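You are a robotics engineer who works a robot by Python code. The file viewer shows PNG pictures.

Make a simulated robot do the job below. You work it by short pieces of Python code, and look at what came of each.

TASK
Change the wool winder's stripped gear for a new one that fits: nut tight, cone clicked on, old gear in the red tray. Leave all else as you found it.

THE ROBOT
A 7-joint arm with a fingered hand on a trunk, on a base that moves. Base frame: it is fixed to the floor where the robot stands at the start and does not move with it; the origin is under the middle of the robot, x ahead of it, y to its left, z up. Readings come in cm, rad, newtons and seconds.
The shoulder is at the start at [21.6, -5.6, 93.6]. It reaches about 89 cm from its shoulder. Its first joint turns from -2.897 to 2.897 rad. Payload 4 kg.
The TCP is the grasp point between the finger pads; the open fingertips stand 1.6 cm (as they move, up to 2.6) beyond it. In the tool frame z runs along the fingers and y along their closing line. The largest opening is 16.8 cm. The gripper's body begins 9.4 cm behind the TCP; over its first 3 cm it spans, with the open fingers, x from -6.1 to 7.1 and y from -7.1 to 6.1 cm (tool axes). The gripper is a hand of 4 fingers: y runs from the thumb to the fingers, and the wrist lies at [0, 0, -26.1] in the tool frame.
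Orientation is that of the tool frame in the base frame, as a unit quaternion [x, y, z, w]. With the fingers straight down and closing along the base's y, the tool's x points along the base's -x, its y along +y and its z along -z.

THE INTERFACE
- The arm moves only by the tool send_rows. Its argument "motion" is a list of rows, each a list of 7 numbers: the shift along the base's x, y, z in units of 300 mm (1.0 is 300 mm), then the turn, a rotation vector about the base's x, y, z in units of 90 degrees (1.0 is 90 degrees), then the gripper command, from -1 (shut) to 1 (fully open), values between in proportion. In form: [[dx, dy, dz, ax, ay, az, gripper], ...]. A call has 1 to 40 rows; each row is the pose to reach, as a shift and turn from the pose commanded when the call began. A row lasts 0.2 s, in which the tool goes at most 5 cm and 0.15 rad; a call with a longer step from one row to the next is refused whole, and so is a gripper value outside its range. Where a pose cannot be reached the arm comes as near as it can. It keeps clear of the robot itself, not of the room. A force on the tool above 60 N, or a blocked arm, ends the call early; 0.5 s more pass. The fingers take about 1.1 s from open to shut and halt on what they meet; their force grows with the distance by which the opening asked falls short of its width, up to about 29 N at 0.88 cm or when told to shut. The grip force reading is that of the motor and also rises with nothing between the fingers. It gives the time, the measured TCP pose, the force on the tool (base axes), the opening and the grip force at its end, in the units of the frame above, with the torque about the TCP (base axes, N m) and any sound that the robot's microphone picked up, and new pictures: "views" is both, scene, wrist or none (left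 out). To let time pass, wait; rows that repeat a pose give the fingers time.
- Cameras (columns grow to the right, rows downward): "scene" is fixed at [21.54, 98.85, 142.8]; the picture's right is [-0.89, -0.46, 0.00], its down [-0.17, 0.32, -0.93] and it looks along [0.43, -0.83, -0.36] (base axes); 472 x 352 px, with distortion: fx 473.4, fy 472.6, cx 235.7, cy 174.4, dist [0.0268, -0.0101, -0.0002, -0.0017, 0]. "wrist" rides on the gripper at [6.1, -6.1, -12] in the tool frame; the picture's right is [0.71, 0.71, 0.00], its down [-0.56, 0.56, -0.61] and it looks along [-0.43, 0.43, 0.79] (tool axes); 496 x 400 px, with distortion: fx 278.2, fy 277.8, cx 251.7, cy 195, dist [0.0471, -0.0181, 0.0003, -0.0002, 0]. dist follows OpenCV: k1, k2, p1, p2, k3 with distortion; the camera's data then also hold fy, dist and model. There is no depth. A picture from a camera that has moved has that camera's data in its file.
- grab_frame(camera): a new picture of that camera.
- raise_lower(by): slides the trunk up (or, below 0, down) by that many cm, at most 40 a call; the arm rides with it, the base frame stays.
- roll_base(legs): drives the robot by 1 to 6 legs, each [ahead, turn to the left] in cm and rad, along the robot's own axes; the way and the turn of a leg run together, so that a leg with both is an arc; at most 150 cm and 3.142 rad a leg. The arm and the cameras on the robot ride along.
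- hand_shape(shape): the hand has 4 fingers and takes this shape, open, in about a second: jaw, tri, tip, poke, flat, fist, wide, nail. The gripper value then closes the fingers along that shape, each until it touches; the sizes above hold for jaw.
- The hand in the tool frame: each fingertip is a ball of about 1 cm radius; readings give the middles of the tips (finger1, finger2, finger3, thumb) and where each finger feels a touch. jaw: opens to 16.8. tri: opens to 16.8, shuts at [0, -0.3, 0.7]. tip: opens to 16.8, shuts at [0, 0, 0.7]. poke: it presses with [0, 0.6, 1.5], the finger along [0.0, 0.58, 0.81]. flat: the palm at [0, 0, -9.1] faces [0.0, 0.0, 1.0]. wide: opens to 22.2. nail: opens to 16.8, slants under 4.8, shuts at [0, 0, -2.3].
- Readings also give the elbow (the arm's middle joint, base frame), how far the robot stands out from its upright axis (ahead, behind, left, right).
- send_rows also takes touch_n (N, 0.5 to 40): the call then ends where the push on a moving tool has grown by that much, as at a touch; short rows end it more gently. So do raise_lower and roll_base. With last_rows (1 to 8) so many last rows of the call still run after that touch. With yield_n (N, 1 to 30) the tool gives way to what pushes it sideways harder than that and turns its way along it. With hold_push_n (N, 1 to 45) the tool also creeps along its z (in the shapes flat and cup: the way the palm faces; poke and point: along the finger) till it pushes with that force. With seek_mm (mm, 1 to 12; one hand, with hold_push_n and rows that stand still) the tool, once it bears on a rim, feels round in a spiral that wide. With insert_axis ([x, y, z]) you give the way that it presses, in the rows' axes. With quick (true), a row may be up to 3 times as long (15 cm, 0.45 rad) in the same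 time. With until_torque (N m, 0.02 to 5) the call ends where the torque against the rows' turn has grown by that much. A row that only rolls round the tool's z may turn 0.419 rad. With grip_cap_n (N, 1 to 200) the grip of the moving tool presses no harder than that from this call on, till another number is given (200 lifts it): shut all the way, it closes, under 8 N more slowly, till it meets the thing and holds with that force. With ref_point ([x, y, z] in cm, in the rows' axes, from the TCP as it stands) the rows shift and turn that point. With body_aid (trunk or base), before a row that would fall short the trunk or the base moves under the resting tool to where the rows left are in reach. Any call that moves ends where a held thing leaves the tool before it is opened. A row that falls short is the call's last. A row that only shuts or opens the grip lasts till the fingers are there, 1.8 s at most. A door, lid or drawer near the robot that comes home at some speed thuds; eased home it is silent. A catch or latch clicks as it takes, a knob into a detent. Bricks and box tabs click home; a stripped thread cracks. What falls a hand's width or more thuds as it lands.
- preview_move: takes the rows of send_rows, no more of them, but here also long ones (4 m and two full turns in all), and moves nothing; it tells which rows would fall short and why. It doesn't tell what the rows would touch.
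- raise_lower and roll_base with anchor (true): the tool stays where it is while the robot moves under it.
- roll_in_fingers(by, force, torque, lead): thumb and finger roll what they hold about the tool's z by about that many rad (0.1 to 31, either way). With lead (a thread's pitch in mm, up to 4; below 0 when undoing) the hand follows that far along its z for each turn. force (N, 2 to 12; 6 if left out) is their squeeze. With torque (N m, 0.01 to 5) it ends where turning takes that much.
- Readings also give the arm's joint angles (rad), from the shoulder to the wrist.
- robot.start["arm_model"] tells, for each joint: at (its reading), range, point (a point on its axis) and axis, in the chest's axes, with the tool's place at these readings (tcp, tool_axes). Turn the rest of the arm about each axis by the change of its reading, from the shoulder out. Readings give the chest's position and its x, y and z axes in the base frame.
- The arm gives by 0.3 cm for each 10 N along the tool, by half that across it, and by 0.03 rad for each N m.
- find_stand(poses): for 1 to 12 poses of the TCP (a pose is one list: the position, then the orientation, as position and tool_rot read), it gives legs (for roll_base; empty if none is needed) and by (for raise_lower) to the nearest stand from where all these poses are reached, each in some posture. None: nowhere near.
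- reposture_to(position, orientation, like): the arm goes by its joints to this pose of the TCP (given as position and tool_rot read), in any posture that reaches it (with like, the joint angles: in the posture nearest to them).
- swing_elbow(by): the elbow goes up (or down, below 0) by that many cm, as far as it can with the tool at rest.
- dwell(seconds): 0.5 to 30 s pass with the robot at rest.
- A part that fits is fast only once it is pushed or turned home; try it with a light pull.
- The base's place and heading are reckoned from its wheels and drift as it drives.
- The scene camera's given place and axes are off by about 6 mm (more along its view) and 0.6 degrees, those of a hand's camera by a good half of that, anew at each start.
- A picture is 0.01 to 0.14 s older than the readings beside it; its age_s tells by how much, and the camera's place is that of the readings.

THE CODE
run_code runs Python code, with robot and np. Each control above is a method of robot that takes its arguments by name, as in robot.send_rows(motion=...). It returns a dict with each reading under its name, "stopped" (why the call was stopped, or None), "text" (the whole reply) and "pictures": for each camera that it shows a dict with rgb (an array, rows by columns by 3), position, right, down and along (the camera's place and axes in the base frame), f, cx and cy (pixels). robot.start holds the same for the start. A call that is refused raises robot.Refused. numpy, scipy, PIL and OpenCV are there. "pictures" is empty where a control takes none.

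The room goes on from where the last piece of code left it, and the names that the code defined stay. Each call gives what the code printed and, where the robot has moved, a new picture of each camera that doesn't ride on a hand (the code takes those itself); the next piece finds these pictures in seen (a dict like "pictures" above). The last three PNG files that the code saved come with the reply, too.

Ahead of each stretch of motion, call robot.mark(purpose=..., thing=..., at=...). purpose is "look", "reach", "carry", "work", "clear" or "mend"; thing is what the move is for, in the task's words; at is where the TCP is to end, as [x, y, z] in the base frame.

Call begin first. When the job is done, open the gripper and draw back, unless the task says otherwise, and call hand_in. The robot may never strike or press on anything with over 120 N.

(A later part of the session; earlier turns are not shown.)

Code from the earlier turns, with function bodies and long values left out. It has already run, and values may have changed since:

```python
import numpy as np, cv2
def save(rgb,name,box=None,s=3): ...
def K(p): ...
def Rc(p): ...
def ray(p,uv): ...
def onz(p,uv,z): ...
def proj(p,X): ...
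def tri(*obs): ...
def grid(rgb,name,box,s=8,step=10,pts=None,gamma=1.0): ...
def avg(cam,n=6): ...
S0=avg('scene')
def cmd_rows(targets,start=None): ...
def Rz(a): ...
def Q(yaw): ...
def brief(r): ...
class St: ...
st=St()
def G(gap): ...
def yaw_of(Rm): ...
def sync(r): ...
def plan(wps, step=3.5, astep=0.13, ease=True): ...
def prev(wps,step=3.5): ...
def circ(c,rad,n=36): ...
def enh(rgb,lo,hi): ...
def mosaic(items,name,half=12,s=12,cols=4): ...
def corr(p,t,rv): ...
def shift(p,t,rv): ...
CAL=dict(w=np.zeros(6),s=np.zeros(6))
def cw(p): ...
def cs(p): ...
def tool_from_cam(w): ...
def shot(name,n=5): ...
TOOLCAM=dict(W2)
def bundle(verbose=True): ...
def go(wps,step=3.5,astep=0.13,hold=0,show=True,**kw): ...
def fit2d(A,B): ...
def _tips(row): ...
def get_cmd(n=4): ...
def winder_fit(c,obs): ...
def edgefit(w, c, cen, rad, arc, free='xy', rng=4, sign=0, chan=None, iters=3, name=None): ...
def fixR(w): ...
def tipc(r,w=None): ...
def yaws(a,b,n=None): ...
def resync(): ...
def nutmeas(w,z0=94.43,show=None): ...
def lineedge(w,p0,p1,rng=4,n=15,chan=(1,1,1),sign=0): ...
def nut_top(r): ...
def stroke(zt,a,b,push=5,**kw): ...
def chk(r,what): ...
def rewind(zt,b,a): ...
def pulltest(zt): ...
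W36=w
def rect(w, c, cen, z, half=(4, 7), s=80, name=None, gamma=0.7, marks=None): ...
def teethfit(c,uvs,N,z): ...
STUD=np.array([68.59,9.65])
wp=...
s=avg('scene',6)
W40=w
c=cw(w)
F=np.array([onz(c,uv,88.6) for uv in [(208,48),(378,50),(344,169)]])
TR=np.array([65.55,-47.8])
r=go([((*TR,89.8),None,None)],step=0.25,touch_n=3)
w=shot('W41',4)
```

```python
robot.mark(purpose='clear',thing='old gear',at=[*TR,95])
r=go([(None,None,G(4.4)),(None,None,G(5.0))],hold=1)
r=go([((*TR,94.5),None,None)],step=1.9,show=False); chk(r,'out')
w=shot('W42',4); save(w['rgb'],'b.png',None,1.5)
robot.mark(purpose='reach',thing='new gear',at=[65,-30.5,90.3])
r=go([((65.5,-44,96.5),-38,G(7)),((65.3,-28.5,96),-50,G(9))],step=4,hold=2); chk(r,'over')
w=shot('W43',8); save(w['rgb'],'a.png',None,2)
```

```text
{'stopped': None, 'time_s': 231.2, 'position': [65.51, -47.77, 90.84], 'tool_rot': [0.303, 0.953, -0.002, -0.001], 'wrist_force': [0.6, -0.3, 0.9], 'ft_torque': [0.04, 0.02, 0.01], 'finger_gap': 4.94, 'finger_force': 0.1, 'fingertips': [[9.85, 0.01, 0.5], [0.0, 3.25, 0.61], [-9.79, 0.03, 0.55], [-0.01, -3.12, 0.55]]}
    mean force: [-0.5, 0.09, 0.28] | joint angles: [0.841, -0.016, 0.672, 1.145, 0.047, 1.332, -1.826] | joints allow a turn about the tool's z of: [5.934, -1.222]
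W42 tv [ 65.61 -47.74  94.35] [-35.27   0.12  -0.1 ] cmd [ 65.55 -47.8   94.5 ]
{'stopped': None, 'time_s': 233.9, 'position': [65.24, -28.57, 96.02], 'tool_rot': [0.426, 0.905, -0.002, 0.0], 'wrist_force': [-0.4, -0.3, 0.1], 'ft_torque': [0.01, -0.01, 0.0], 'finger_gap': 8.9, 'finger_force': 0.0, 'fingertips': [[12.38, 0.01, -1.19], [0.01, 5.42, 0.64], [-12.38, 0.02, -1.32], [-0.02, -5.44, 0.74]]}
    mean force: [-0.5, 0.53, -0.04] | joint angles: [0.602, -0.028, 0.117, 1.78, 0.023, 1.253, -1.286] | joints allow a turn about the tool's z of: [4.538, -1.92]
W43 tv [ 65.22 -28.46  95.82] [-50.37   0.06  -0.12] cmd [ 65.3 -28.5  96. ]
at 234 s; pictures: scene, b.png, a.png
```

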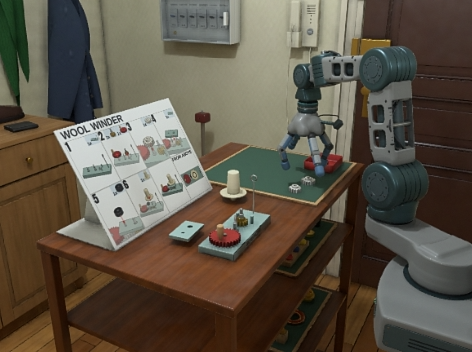

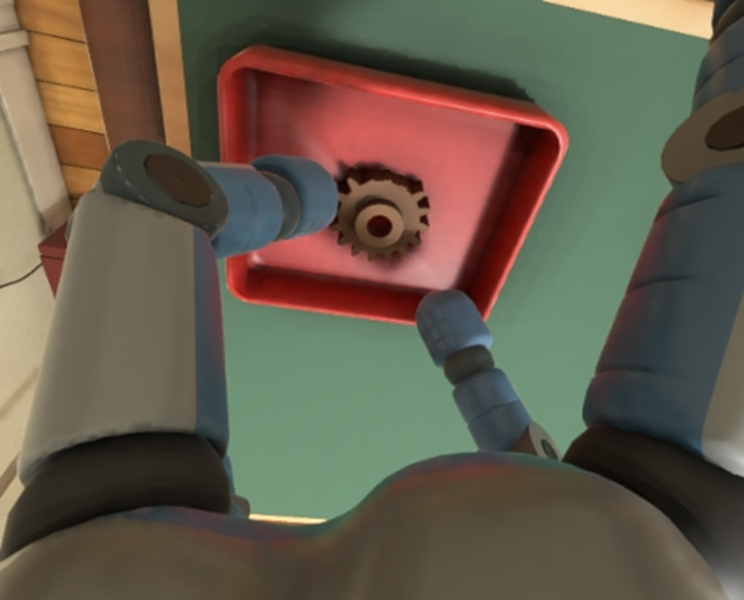

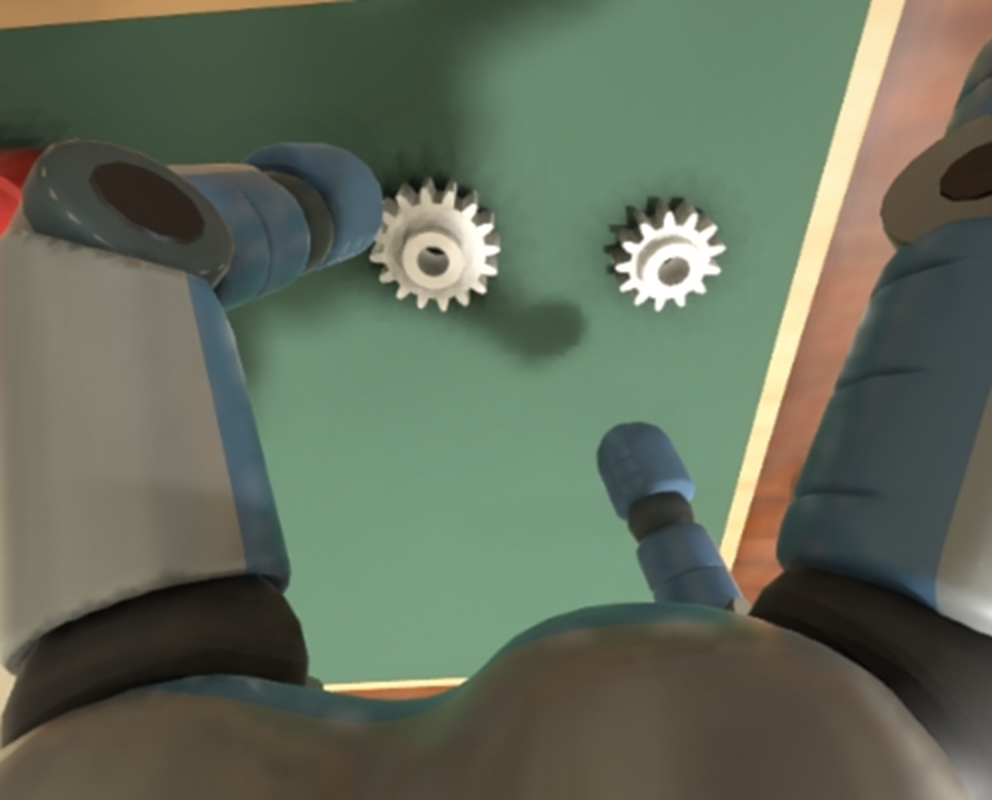

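```python
W43=w; c=cw(w)
grid(w['rgb'],'a.png',(175,80,260,165),12,gamma=1.6); grid(w['rgb'],'b.png',(295,90,370,165),12,gamma=1.6)
print(tri((c,(216.3,130.3)),(cs(S0),(307.7,177))),tri((c,(336.5,135.5)),(cs(S0),(294.5,185))))
```

```text
(array([ 64.43, -30.74,  90.85]), [array([0.3, 1.1]), array([0.2, 0.1])]) (array([ 65.66, -22.82,  90.76]), [array([0.2, 1.5]), array([0.3, 0.2])])
at 234 s; pictures: a.png, b.png
```

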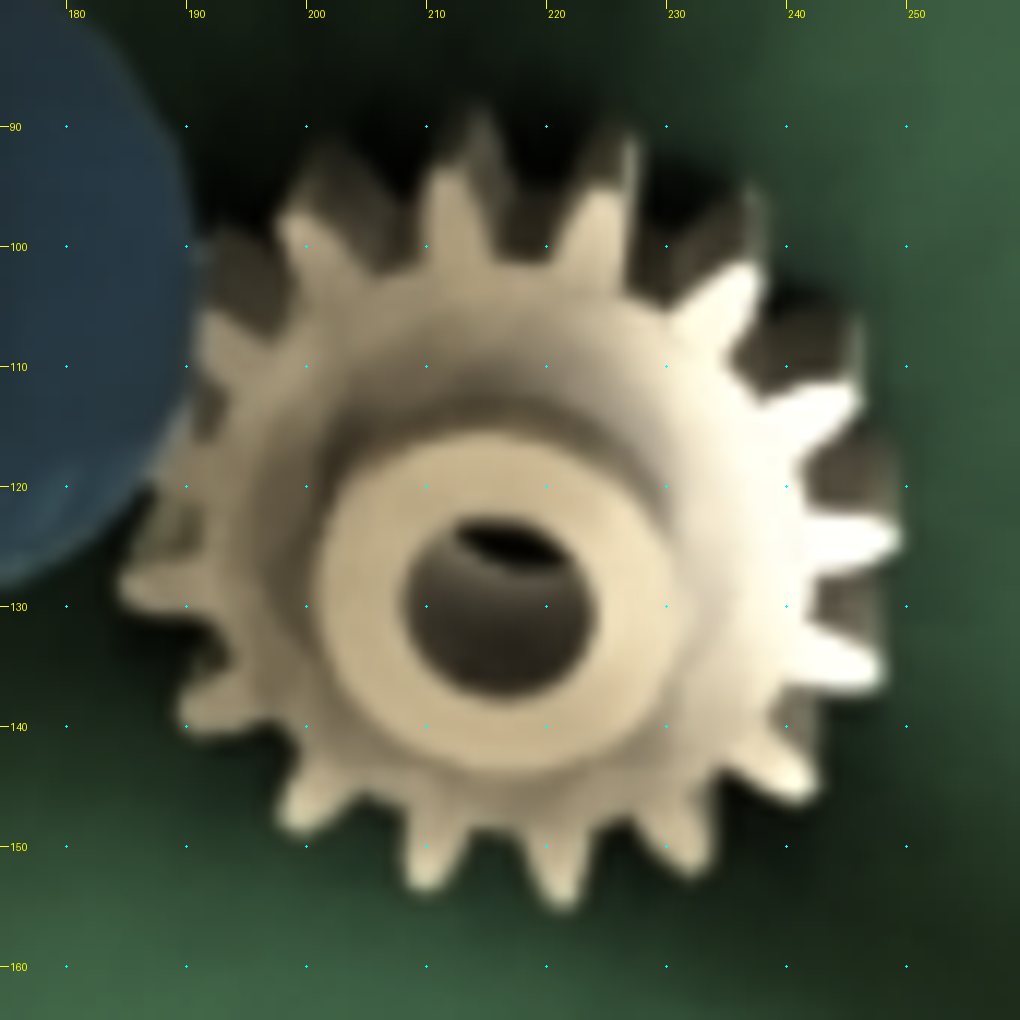

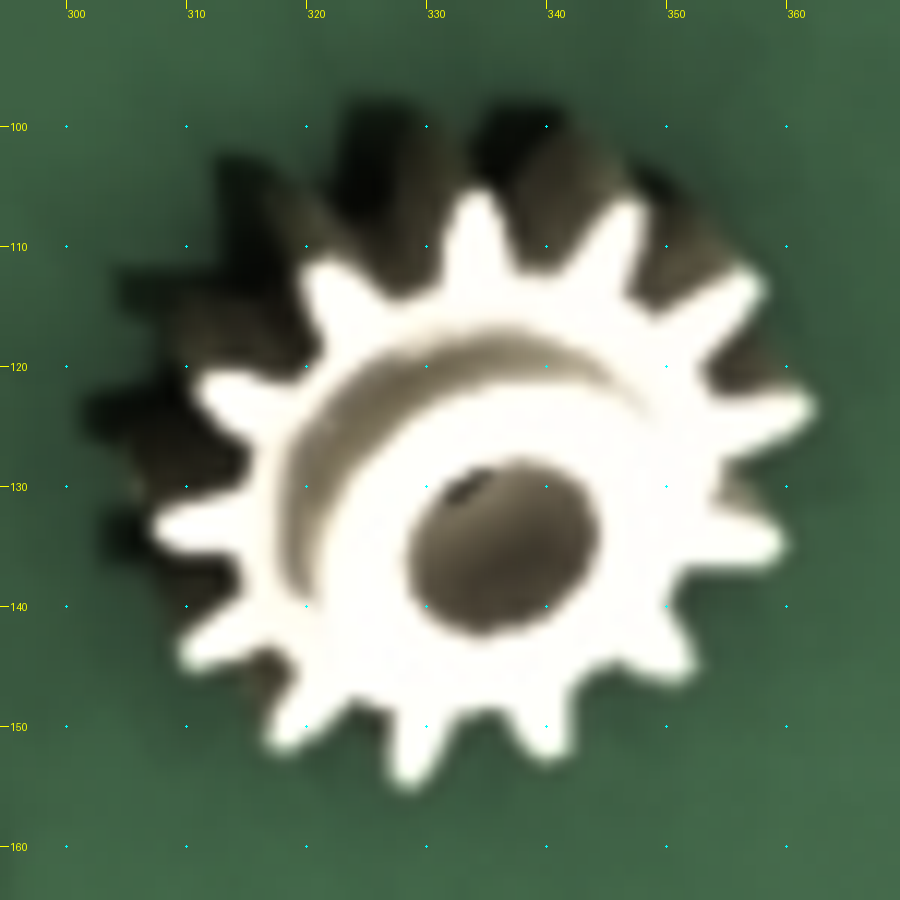

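```python
new=[(211.7,93.7),(225,95.3),(237,101.7),(246,112),(249.7,124.3),(248,135.7),(242,146),(232.3,152.5),(221.5,155.5),(209.7,153.8),(198.5,148.3),(189.5,139.5),(184.3,128.5),(198.3,97.5)]
for z in (89.6,89.8,90,90.2): print(z,teethfit(c,new,16,z)[:3])
for z in (90.4,90.6,90.8): 
    print(z,'bore',onz(c,(216.2,130.2),z).round(2),np.linalg.norm(onz(c,(208.2,130.2),z)-onz(c,(224.3,130.2),z)).round(2),'hub',np.linalg.norm(onz(c,(200.8,129.5),z)-onz(c,(231.5,129.5),z)).round(2))
# old gear in the hand, for comparison (tool frame)
tc=corr(TOOLCAM,CAL['w'][:3],CAL['w'][3:])
grid(W40['rgb'],'a.png',(205,135,305,220),11)
```

```text
89.6 (array([ 64.661, -30.858,   2.269]), np.float64(-1.2), np.float64(0.98))
89.8 (array([ 64.573, -30.826,   2.244]), np.float64(-1.2), np.float64(0.98))
90 (array([ 64.485, -30.793,   2.22 ]), np.float64(-1.2), np.float64(0.98))
90.2 (array([ 64.396, -30.761,   2.195]), np.float64(-1.2), np.float64(0.98))
90.4 bore [ 64.55 -30.83  90.4 ] 1.08 hub 2.05
90.6 bore [ 64.46 -30.79  90.6 ] 1.07 hub 2.03
90.8 bore [ 64.37 -30.76  90.8 ] 1.05 hub 2.0
at 234 s; pictures: a.png
```

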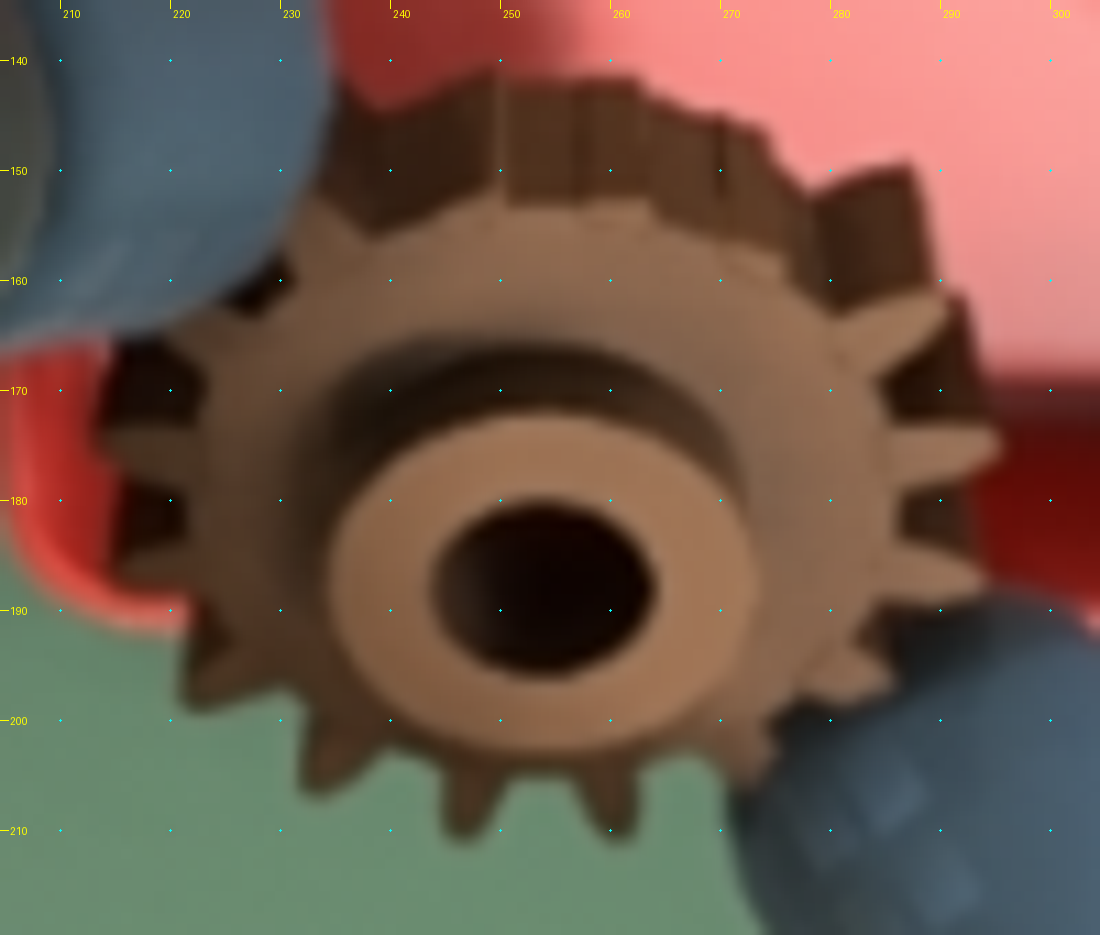

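```python
NG=np.array([64.52,-30.85])
robot.mark(purpose='reach',thing='new gear',at=[*NG,90.4])
r=go([((64.7,-30.3,94.5),-38,G(6.5)),((*NG,92.3),-35,G(5.7))],step=1.2,hold=3); chk(r,'in')
w=shot('W44',8); W44=w; c=cw(w)
pts=[proj(c,(NG[0]+2.22*np.cos(a),NG[1]+2.22*np.sin(a),90.0)) for a in np.radians(np.arange(-1.2,358,22.5))]
grid(w['rgb'],'a.png',(200,110,310,210),10,pts=pts,gamma=1.3)
```

```text
{'stopped': None, 'time_s': 235.6, 'position': [64.45, -31.01, 92.37], 'tool_rot': [0.304, 0.953, -0.002, -0.001], 'wrist_force': [0.2, -0.9, -0.8], 'ft_torque': [0.02, 0.0, -0.02], 'finger_gap': 5.35, 'finger_force': 0.2, 'fingertips': [[12.18, -0.07, -1.02], [0.12, 3.26, 0.57], [-12.17, 0.04, -1.06], [-0.03, -3.39, 0.61]]}
    mean force: [0.25, -0.19, 0.06] | joint angles: [0.677, -0.072, 0.18, 1.827, 0.026, 1.145, -1.583] | joints allow a turn about the tool's z of: [4.887, -1.571]
W44 tv [ 64.42 -30.88  92.26] [-35.34   0.25  -0.13] cmd [ 64.52 -30.85  92.3 ]
at 236 s; pictures: scene, a.png
```

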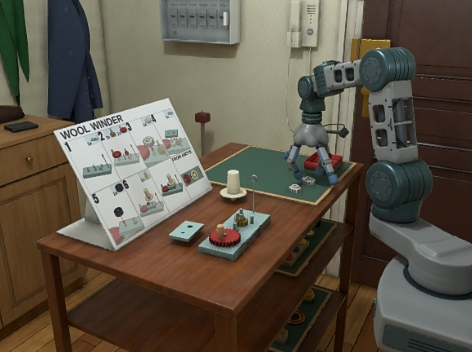

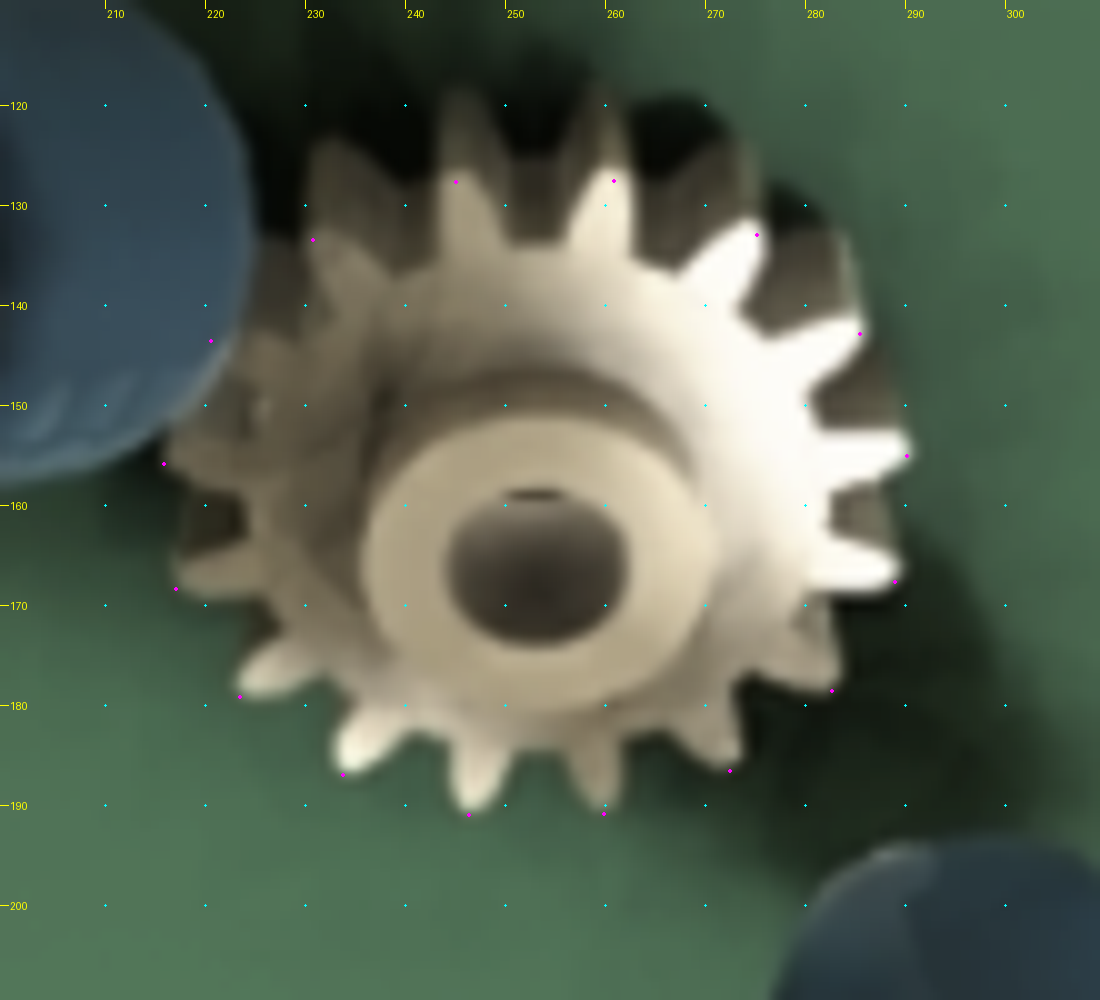

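```python
r=go([((*NG,91.2),None,None),((*NG,89.8),None,None)],step=0.25,touch_n=3)
st.p=get_cmd()[0]; print(st.p)
r=go([(st.p+[0,0,0.07],None,G(3.7))],hold=2,grip_cap_n=12)
w=shot('W45',8); grid(w['rgb'],'a.png',(205,135,305,220),11,gamma=1.3)
```

```text
{'stopped': "stopped in row 10: the force on the tool changed by as much as was asked; the commanded pose now lies on the row's line, as far along as the tool got", 'time_s': 238.2, 'position': [64.38, -30.79, 90.49], 'tool_rot': [0.304, 0.953, -0.002, 0.0], 'wrist_force': [-0.6, 0.1, 2.9], 'ft_torque': [0.05, -0.07, -0.02], 'finger_gap': 5.74, 'finger_force': 0.0, 'fingertips': [[12.43, 0.04, -1.21], [-0.04, 3.7, 0.5], [-12.31, -0.01, -1.2], [-0.07, -3.84, 0.63]]}
    touch: [-, [-0.09, 3.89, 1.68], -, -] | joint angles: [0.677, -0.072, 0.199, 1.868, 0.019, 1.084, -1.576] | joints allow a turn about the tool's z of: [4.887, -1.571] | stopped in row 10: the force on the tool changed by as much as was asked; the commanded pose now lies on the row's line, as far along as the tool got
[ 64.515625 -30.85      90.46875 ]
{'stopped': None, 'time_s': 239.5, 'position': [64.38, -30.79, 90.53], 'tool_rot': [0.304, 0.953, -0.002, -0.001], 'wrist_force': [-0.6, 0.7, 0.2], 'ft_torque': [0.0, 0.02, 0.0], 'finger_gap': 4.01, 'finger_force': 11.4, 'fingertips': [[11.39, -0.07, -0.5], [0.01, 2.88, 0.59], [-11.43, 0.0, -0.49], [-0.01, -2.67, 0.58]]}
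    mean force: [-0.07, -0.21, 0.32] | touch: [-, [0.09, 2.32, 0.74], -, [0.13, -2.02, 0.77]] | joint angles: [0.677, -0.072, 0.199, 1.868, 0.023, 1.087, -1.578] | joints allow a turn about the tool's z of: [4.887, -1.571]
W45 tv [ 64.55 -30.71  90.53] [-35.33   0.25  -0.17] cmd [ 64.52 -30.85  90.54]
at 240 s; pictures: scene, a.png
```

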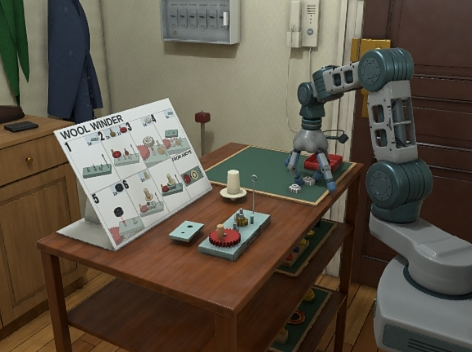

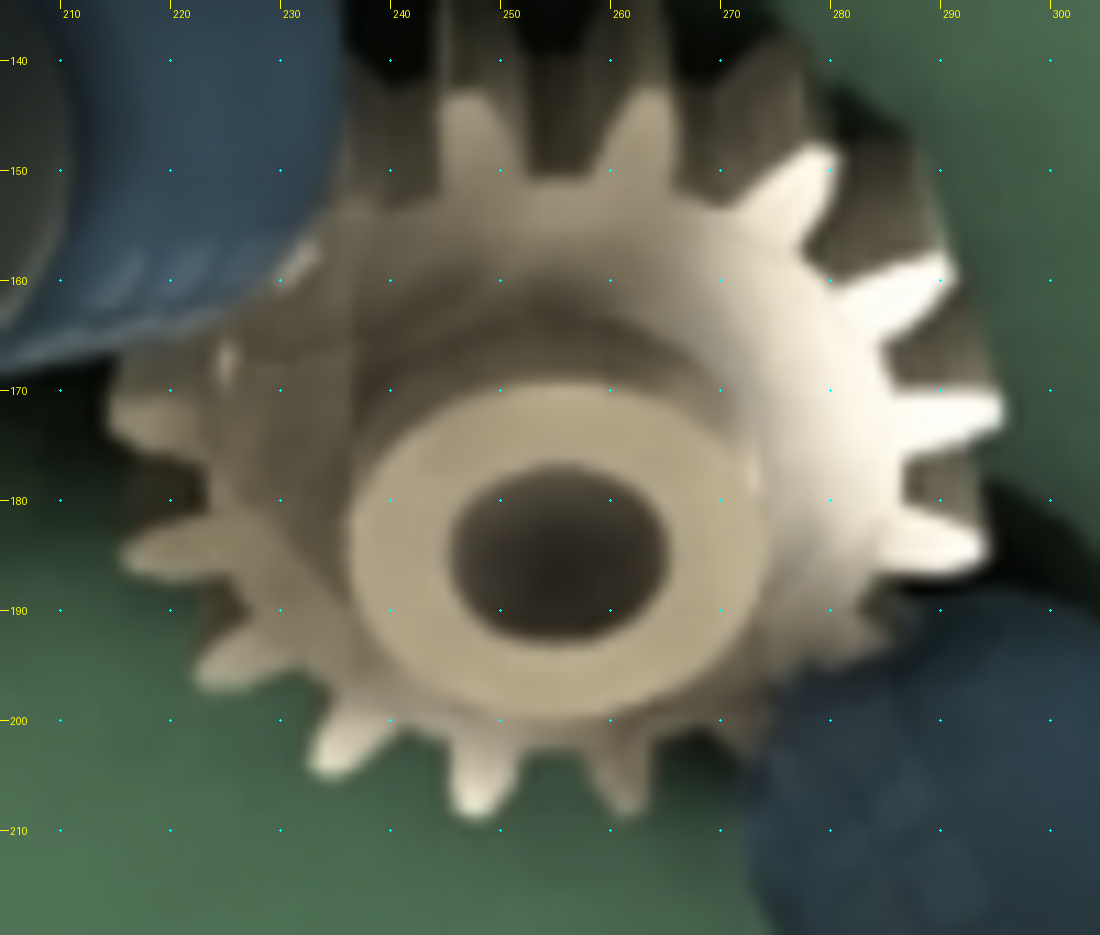

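```python
robot.mark(purpose='carry',thing='new gear',at=[*STUD,92.0])
r=go([((*NG,92),None,None)],step=0.8,show=False); chk(r,'lift')
r=go([((64.7,-29,95.5),None,None),((65,-23,100),-40,None),((66,-13,103.4),-48,None),((68,3,103.7),-58,None),((68.5,8.6,102.8),-62,None),((*STUD,100),-63,None),((*STUD,97),-65,None)],step=3.6,hold=1); chk(r,'carry')
w=shot('W46',8); grid(w['rgb'],'a.png',(170,80,370,230),6,gamma=1.0)
s=avg('scene',8); grid(s['rgb'],'b.png',(200,175,280,255),10)
```

```text
{'stopped': None, 'time_s': 245.2, 'position': [68.82, 9.64, 97.16], 'tool_rot': [0.538, 0.843, -0.002, 0.0], 'wrist_force': [-0.2, 0.3, 0.4], 'ft_torque': [0.0, 0.03, 0.01], 'finger_gap': 4.01, 'finger_force': 11.9, 'fingertips': [[9.64, -0.03, 0.52], [0.01, 2.85, 0.56], [-9.74, 0.0, 0.51], [0.02, -2.72, 0.51]]}
    touch: [-, [0.1, 2.15, 0.7], -, [0.08, -2.04, 0.71]] | joint angles: [-0.141, -0.101, -0.044, 1.925, -0.002, 1.272, -0.192] | joints allow a turn about the tool's z of: [3.491, -2.967]
W46 tv [68.66  9.78 97.  ] [-65.03   0.19  -0.09] cmd [68.59  9.65 97.  ]
at 245 s; pictures: scene, a.png, b.png
```

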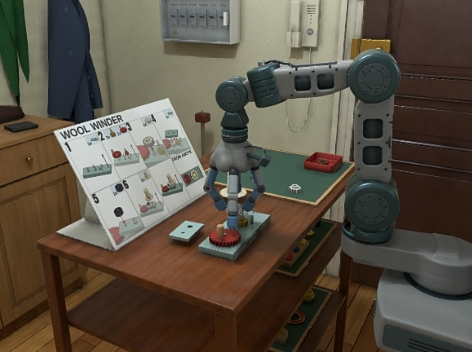

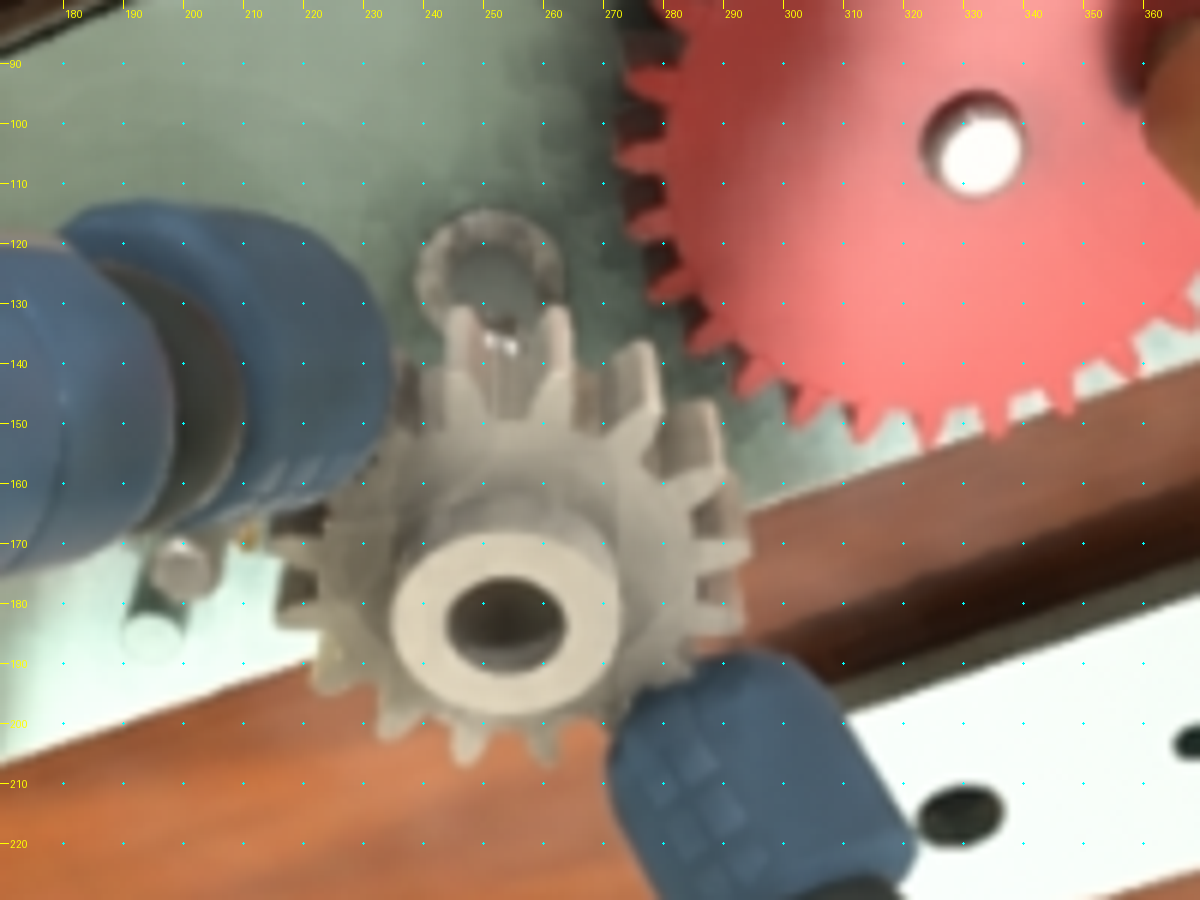

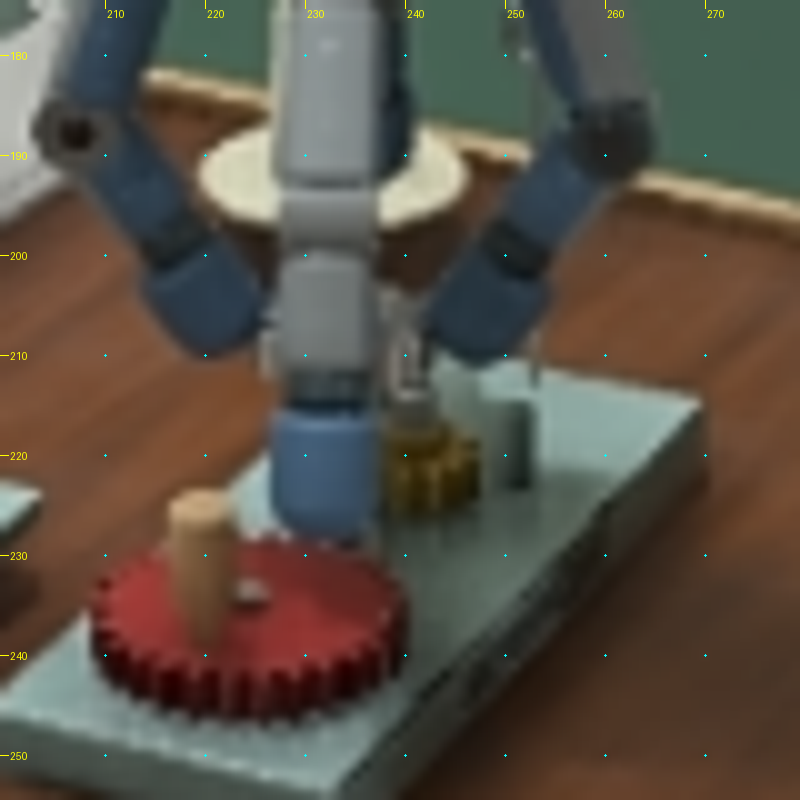

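```python
W46=w
grid(w['rgb'],'a.png',(205,105,305,215),10,gamma=1.5)
grid(w['rgb'],'b.png',(265,40,365,160),9,gamma=1.0)
```

```text
at 245 s; pictures: a.png, b.png
```

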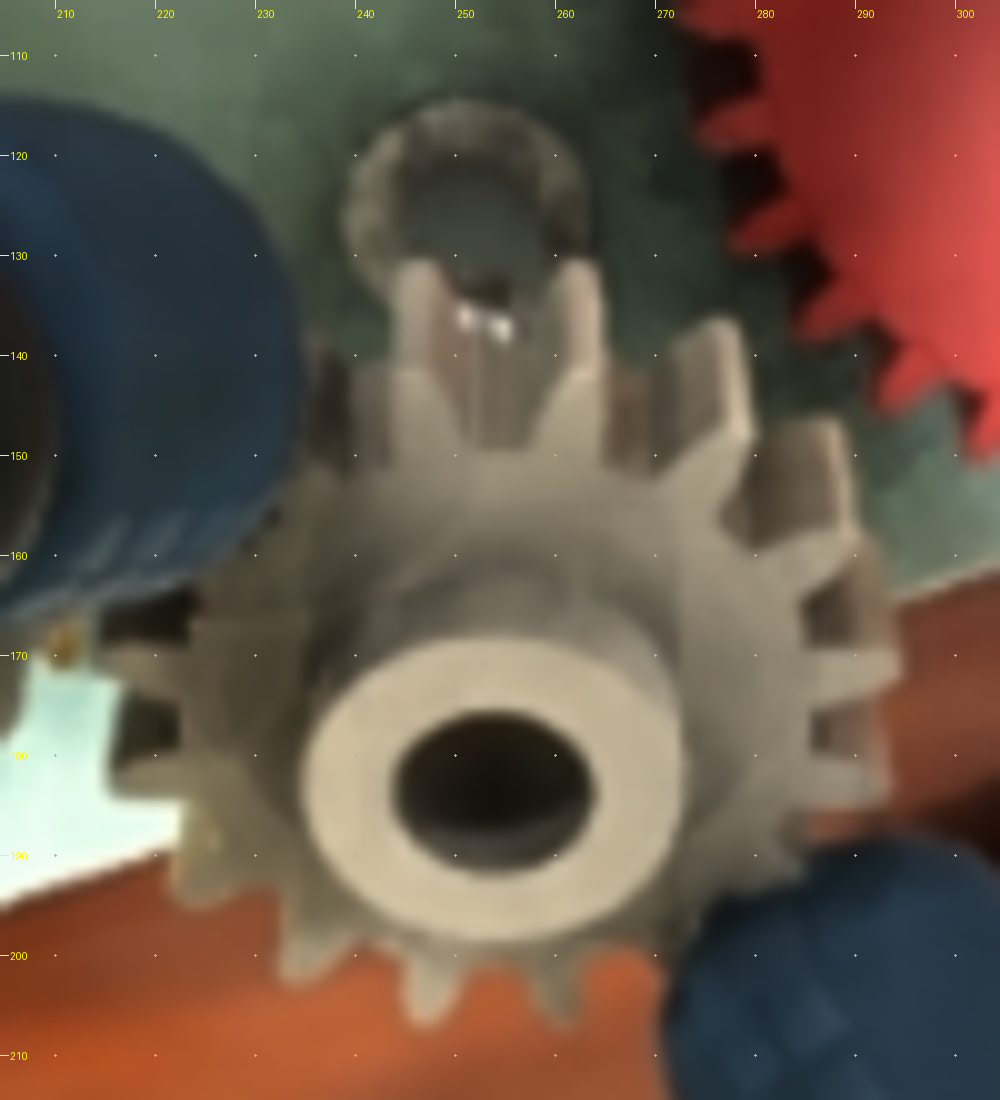

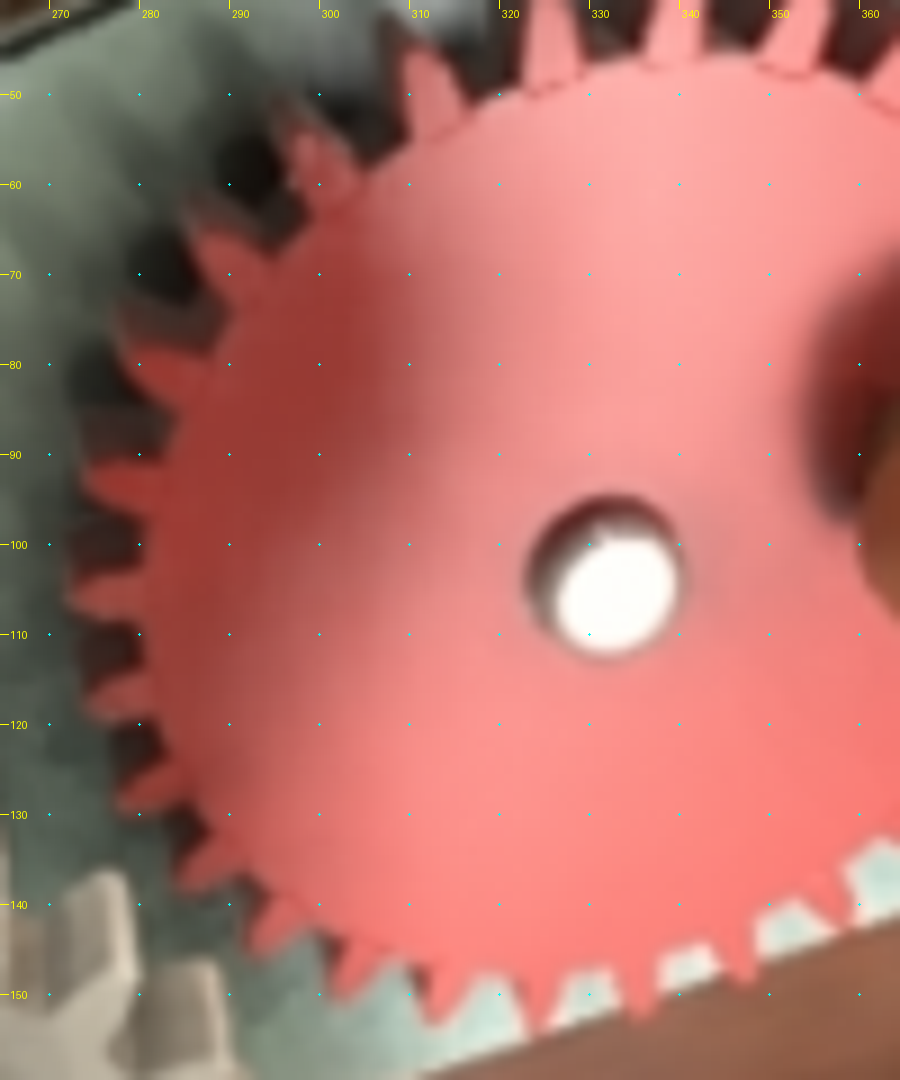

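```python
c=cw(W46); tz=W46['tv'][2]
ng=[(246.3,141.5),(263,141.7),(278.7,147.7),(289.8,158.5),(294.7,171),(293.3,184),(260.7,207.3),(247,207.3),(233.3,202.6),(222,194.3),(215.3,183),(214,170.3)]
for dz in (0.4,0.55,0.7): print(dz,teethfit(c,ng,16,tz-dz)[:3],'bore',onz(c,(254,184),tz-dz+0.6).round(2),onz(c,(254,184),tz-dz+0.7).round(2))
# old gear in hand for comparison
c40=cw(W40); og=[(295.5,175),(294,187.3),(290.3,161.8),(260.7,211.3),(246.7,211.3),(232.7,206.7),(221.5,198.5),(214.5,186.5),(213.5,174.3)]
for dz in (0.2,0.35): 
    v=teethfit(c40,og,16,W40['tv'][2]-dz); print('old',dz,v[:3],'rel',(v[0][:2]-W40['tv'][:2]).round(2),'bore',(onz(c40,(254,188.2),W40['tv'][2]-dz+0.6)-W40['tv']).round(2),yaw_of(W40['Rv']))
red2=[(296.5,53.5),(286,65),(278.3,78.7),(273.7,92.5),(272.3,105.5),(274,118),(277.7,129),(284,138),(292.3,145.5),(302,150.7),(312.7,153.7),(324.3,154.7),(335.7,153),(347.3,149),(310.5,44.3)]
for z in (91.3,91.45): print(z,teethfit(c,red2,28,z))
print('pin',onz(c,(332.8,105.3),91.75),'washer',onz(c,(251.2,126),90.2),'spindle',onz(c,(200,174.7),94.25))
c36=cw(W36); print('W36 pin',onz(c36,(330,130.3),91.75),'spindle',onz(c36,(195.6,150.3),94.25))
```

```text
0.4 (array([68.618,  9.849,  2.171]), np.float64(-9.45), np.float64(0.99)) bore [68.62  9.81 97.2 ] [68.55  9.84 97.3 ]
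0.55 (array([68.716,  9.817,  2.197]), np.float64(-9.45), np.float64(0.99)) bore [68.72  9.78 97.05] [68.65  9.8  97.15]
0.7 (array([68.815,  9.785,  2.223]), np.float64(-9.45), np.float64(0.99)) bore [68.82  9.75 96.9 ] [68.75  9.77 97.  ]
old 0.2 (array([ 66.035, -50.407,   2.199]), np.float64(10.3), np.float64(0.98)) rel [0.06 0.06] bore [0.08 0.02 0.4 ] [-45.07230055  -0.20959398  -0.05966345]
old 0.35 (array([ 66.143, -50.403,   2.226]), np.float64(10.3), np.float64(0.98)) rel [0.17 0.06] bore [0.19 0.02 0.25] [-45.07230055  -0.20959398  -0.05966345]
91.3 (array([68.336, 15.303,  3.794]), np.float64(-4.59), np.float64(0.97), array([-158. , -145.6, -132.6, -119.8, -107.4,  -94.5,  -81.8,  -69.3,
        -56.2,  -43.3,  -30.5,  -17.6,   -5.4,    7.1, -171.2]))
91.45 (array([68.27 , 15.279,  3.762]), np.float64(-4.59), np.float64(0.97), array([-158. , -145.6, -132.6, -119.8, -107.4,  -94.5,  -81.8,  -69.3,
        -56.2,  -43.3,  -30.5,  -17.6,   -5.4,    7.1, -171.2]))
pin [68.34411689 15.26239135 91.75      ] washer [68.51537295  9.76400552 90.2       ] spindle [68.76141904  6.16953877 94.25      ]
W36 pin [68.34706811 15.08879359 91.75      ] spindle [68.75131721  6.05350795 94.25      ]
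at 245 s; pictures: none, as the robot has not moved
```

```python
SG=STUD+np.array([-0.06,-0.07])
r=go([((*SG,96.1),-70,None)],step=0.5,show=False)
r=go([((*SG,94.3),-73.6,None)],step=0.3,touch_n=3)
w=shot('W47',6); grid(w['rgb'],'a.png',(170,90,370,240),6,gamma=1.0)
```

```text
{'stopped': None, 'time_s': 247.6, 'position': [68.72, 9.53, 94.37], 'tool_rot': [0.6, 0.8, -0.001, 0.002], 'wrist_force': [0.6, -0.5, 0.1], 'ft_torque': [-0.01, 0.0, 0.0], 'finger_gap': 4.08, 'finger_force': 11.9, 'fingertips': [[9.64, -0.03, 0.52], [0.01, 2.85, 0.56], [-9.74, 0.0, 0.51], [0.02, -2.72, 0.51]]}
    touch: [-, [0.04, 2.23, 0.69], -, [0.12, -2.06, 0.69]] | joint angles: [-0.162, -0.07, -0.03, 2.007, 0.003, 1.171, -0.052] | joints allow a turn about the tool's z of: [3.316, -3.142]
W47 tv [68.59  9.74 94.34] [-73.84  -0.28  -0.15] cmd [68.53  9.58 94.3 ]
at 248 s; pictures: scene, a.png
```

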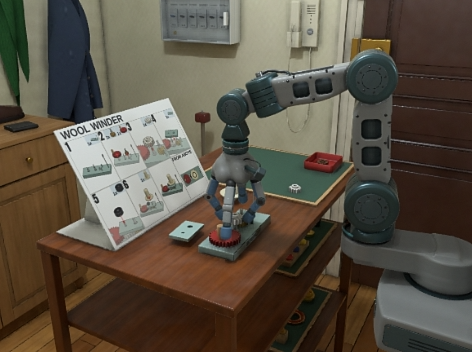

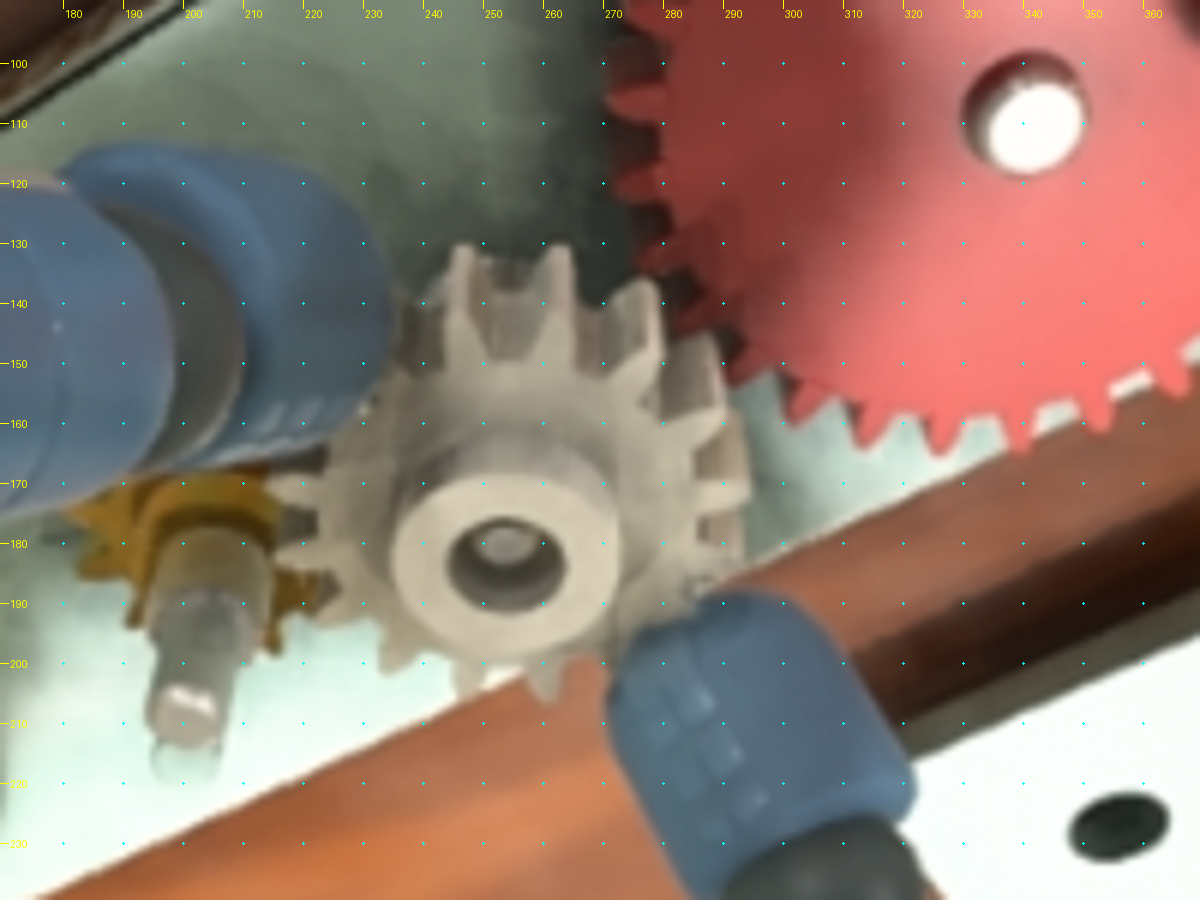

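```python
r=go([((*SG,92.9),None,None)],step=0.15,touch_n=3)
w=shot('W48',6); grid(w['rgb'],'a.png',(170,90,370,260),6,gamma=1.0)
```

```text
{'stopped': None, 'time_s': 249.9, 'position': [68.56, 9.64, 92.93], 'tool_rot': [0.6, 0.8, 0.0, 0.003], 'wrist_force': [0.4, 0.7, 0.2], 'ft_torque': [0.01, 0.02, -0.01], 'finger_gap': 4.05, 'finger_force': 11.4, 'fingertips': [[9.64, -0.03, 0.52], [0.01, 2.85, 0.56], [-9.74, 0.0, 0.51], [0.02, -2.72, 0.51]]}
    touch: [-, [0.09, 2.17, 0.7], -, [0.12, -2.06, 0.68]] | joint angles: [-0.161, -0.07, -0.017, 2.044, 0.003, 1.122, -0.052] | joints allow a turn about the tool's z of: [3.316, -3.142]
W48 tv [68.47  9.56 92.84] [-73.8   -0.15  -0.1 ] cmd [68.53  9.58 92.9 ]
at 250 s; pictures: scene, a.png
```

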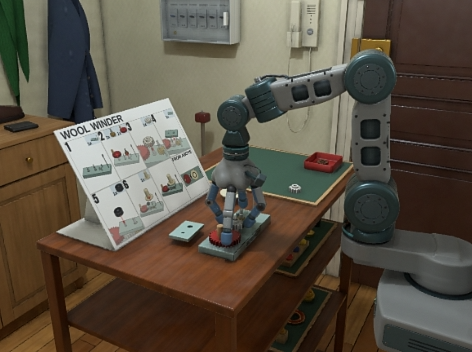

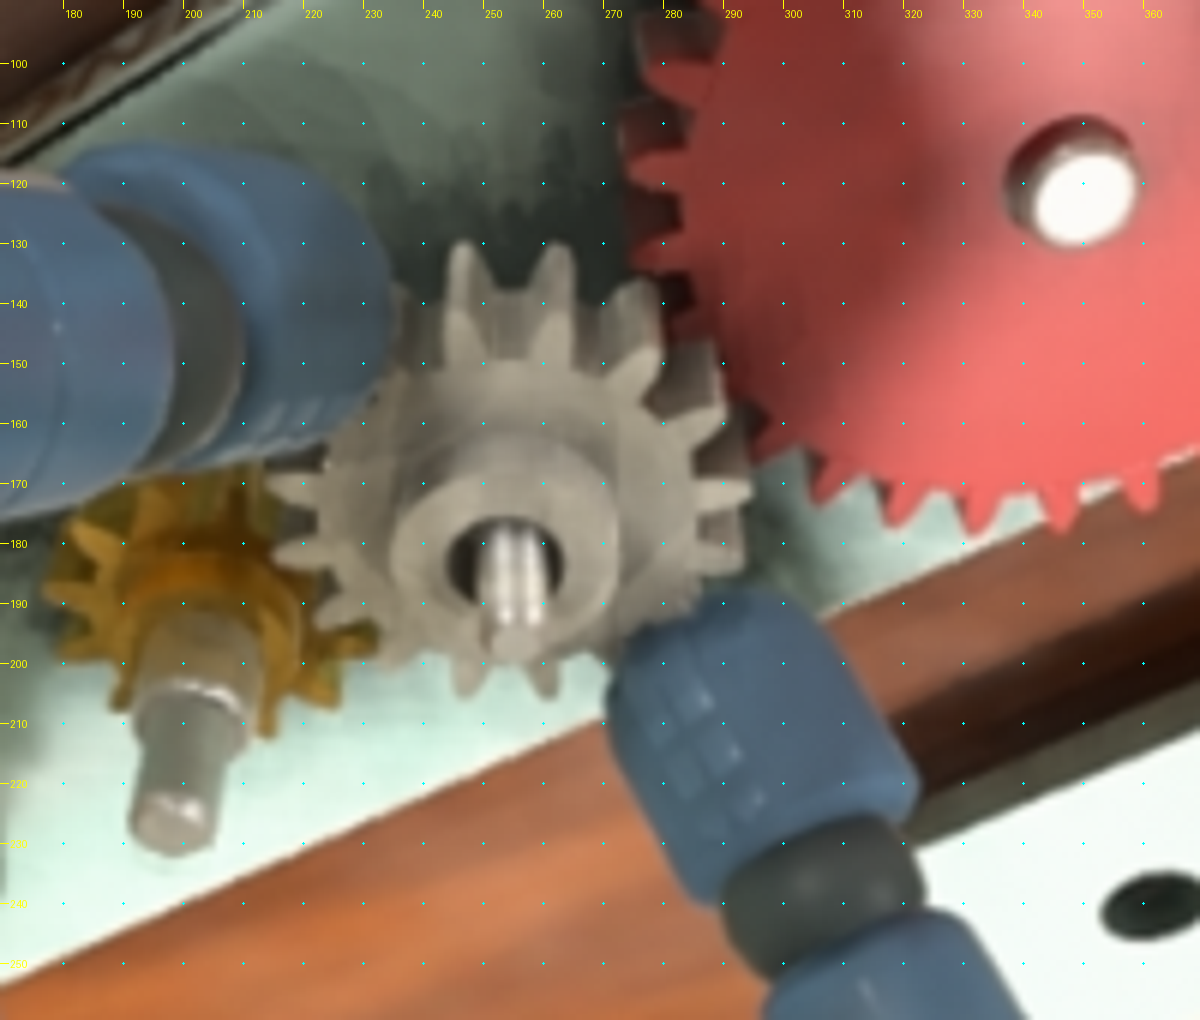

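```python
r=go([((*SG,92.75),-66,None),((*SG,91.6),None,None)],step=0.15,astep=0.05,touch_n=3)
w=shot('W49',6); grid(w['rgb'],'a.png',(170,90,370,260),6,gamma=1.0)
```

```text
{'stopped': "stopped in row 11: the force on the tool changed by as much as was asked; the commanded pose now lies on the row's line, as far along as the tool got", 'time_s': 252.6, 'position': [68.57, 9.55, 92.0], 'tool_rot': [0.546, 0.837, 0.0, -0.001], 'wrist_force': [0.5, 1.7, 2.5], 'ft_torque': [-0.02, -0.02, -0.04], 'finger_gap': 4.05, 'finger_force': 11.4, 'fingertips': [[9.64, -0.03, 0.52], [0.01, 2.85, 0.56], [-9.74, 0.0, 0.51], [0.02, -2.72, 0.51]]}
    touch: [-, [0.01, 2.25, 0.67], -, [0.02, -2.08, 0.7]] | joint angles: [-0.138, -0.099, 0.002, 2.058, -0.005, 1.094, -0.171] | joints allow a turn about the tool's z of: [3.491, -2.967] | stopped in row 11: the force on the tool changed by as much as was asked; the commanded pose now lies on the row's line, as far along as the tool got
W49 tv [68.44  9.68 91.92] [-6.641e+01  1.500e-01 -4.000e-02] cmd [68.53  9.58 92.  ]
at 253 s; pictures: scene, a.png
```

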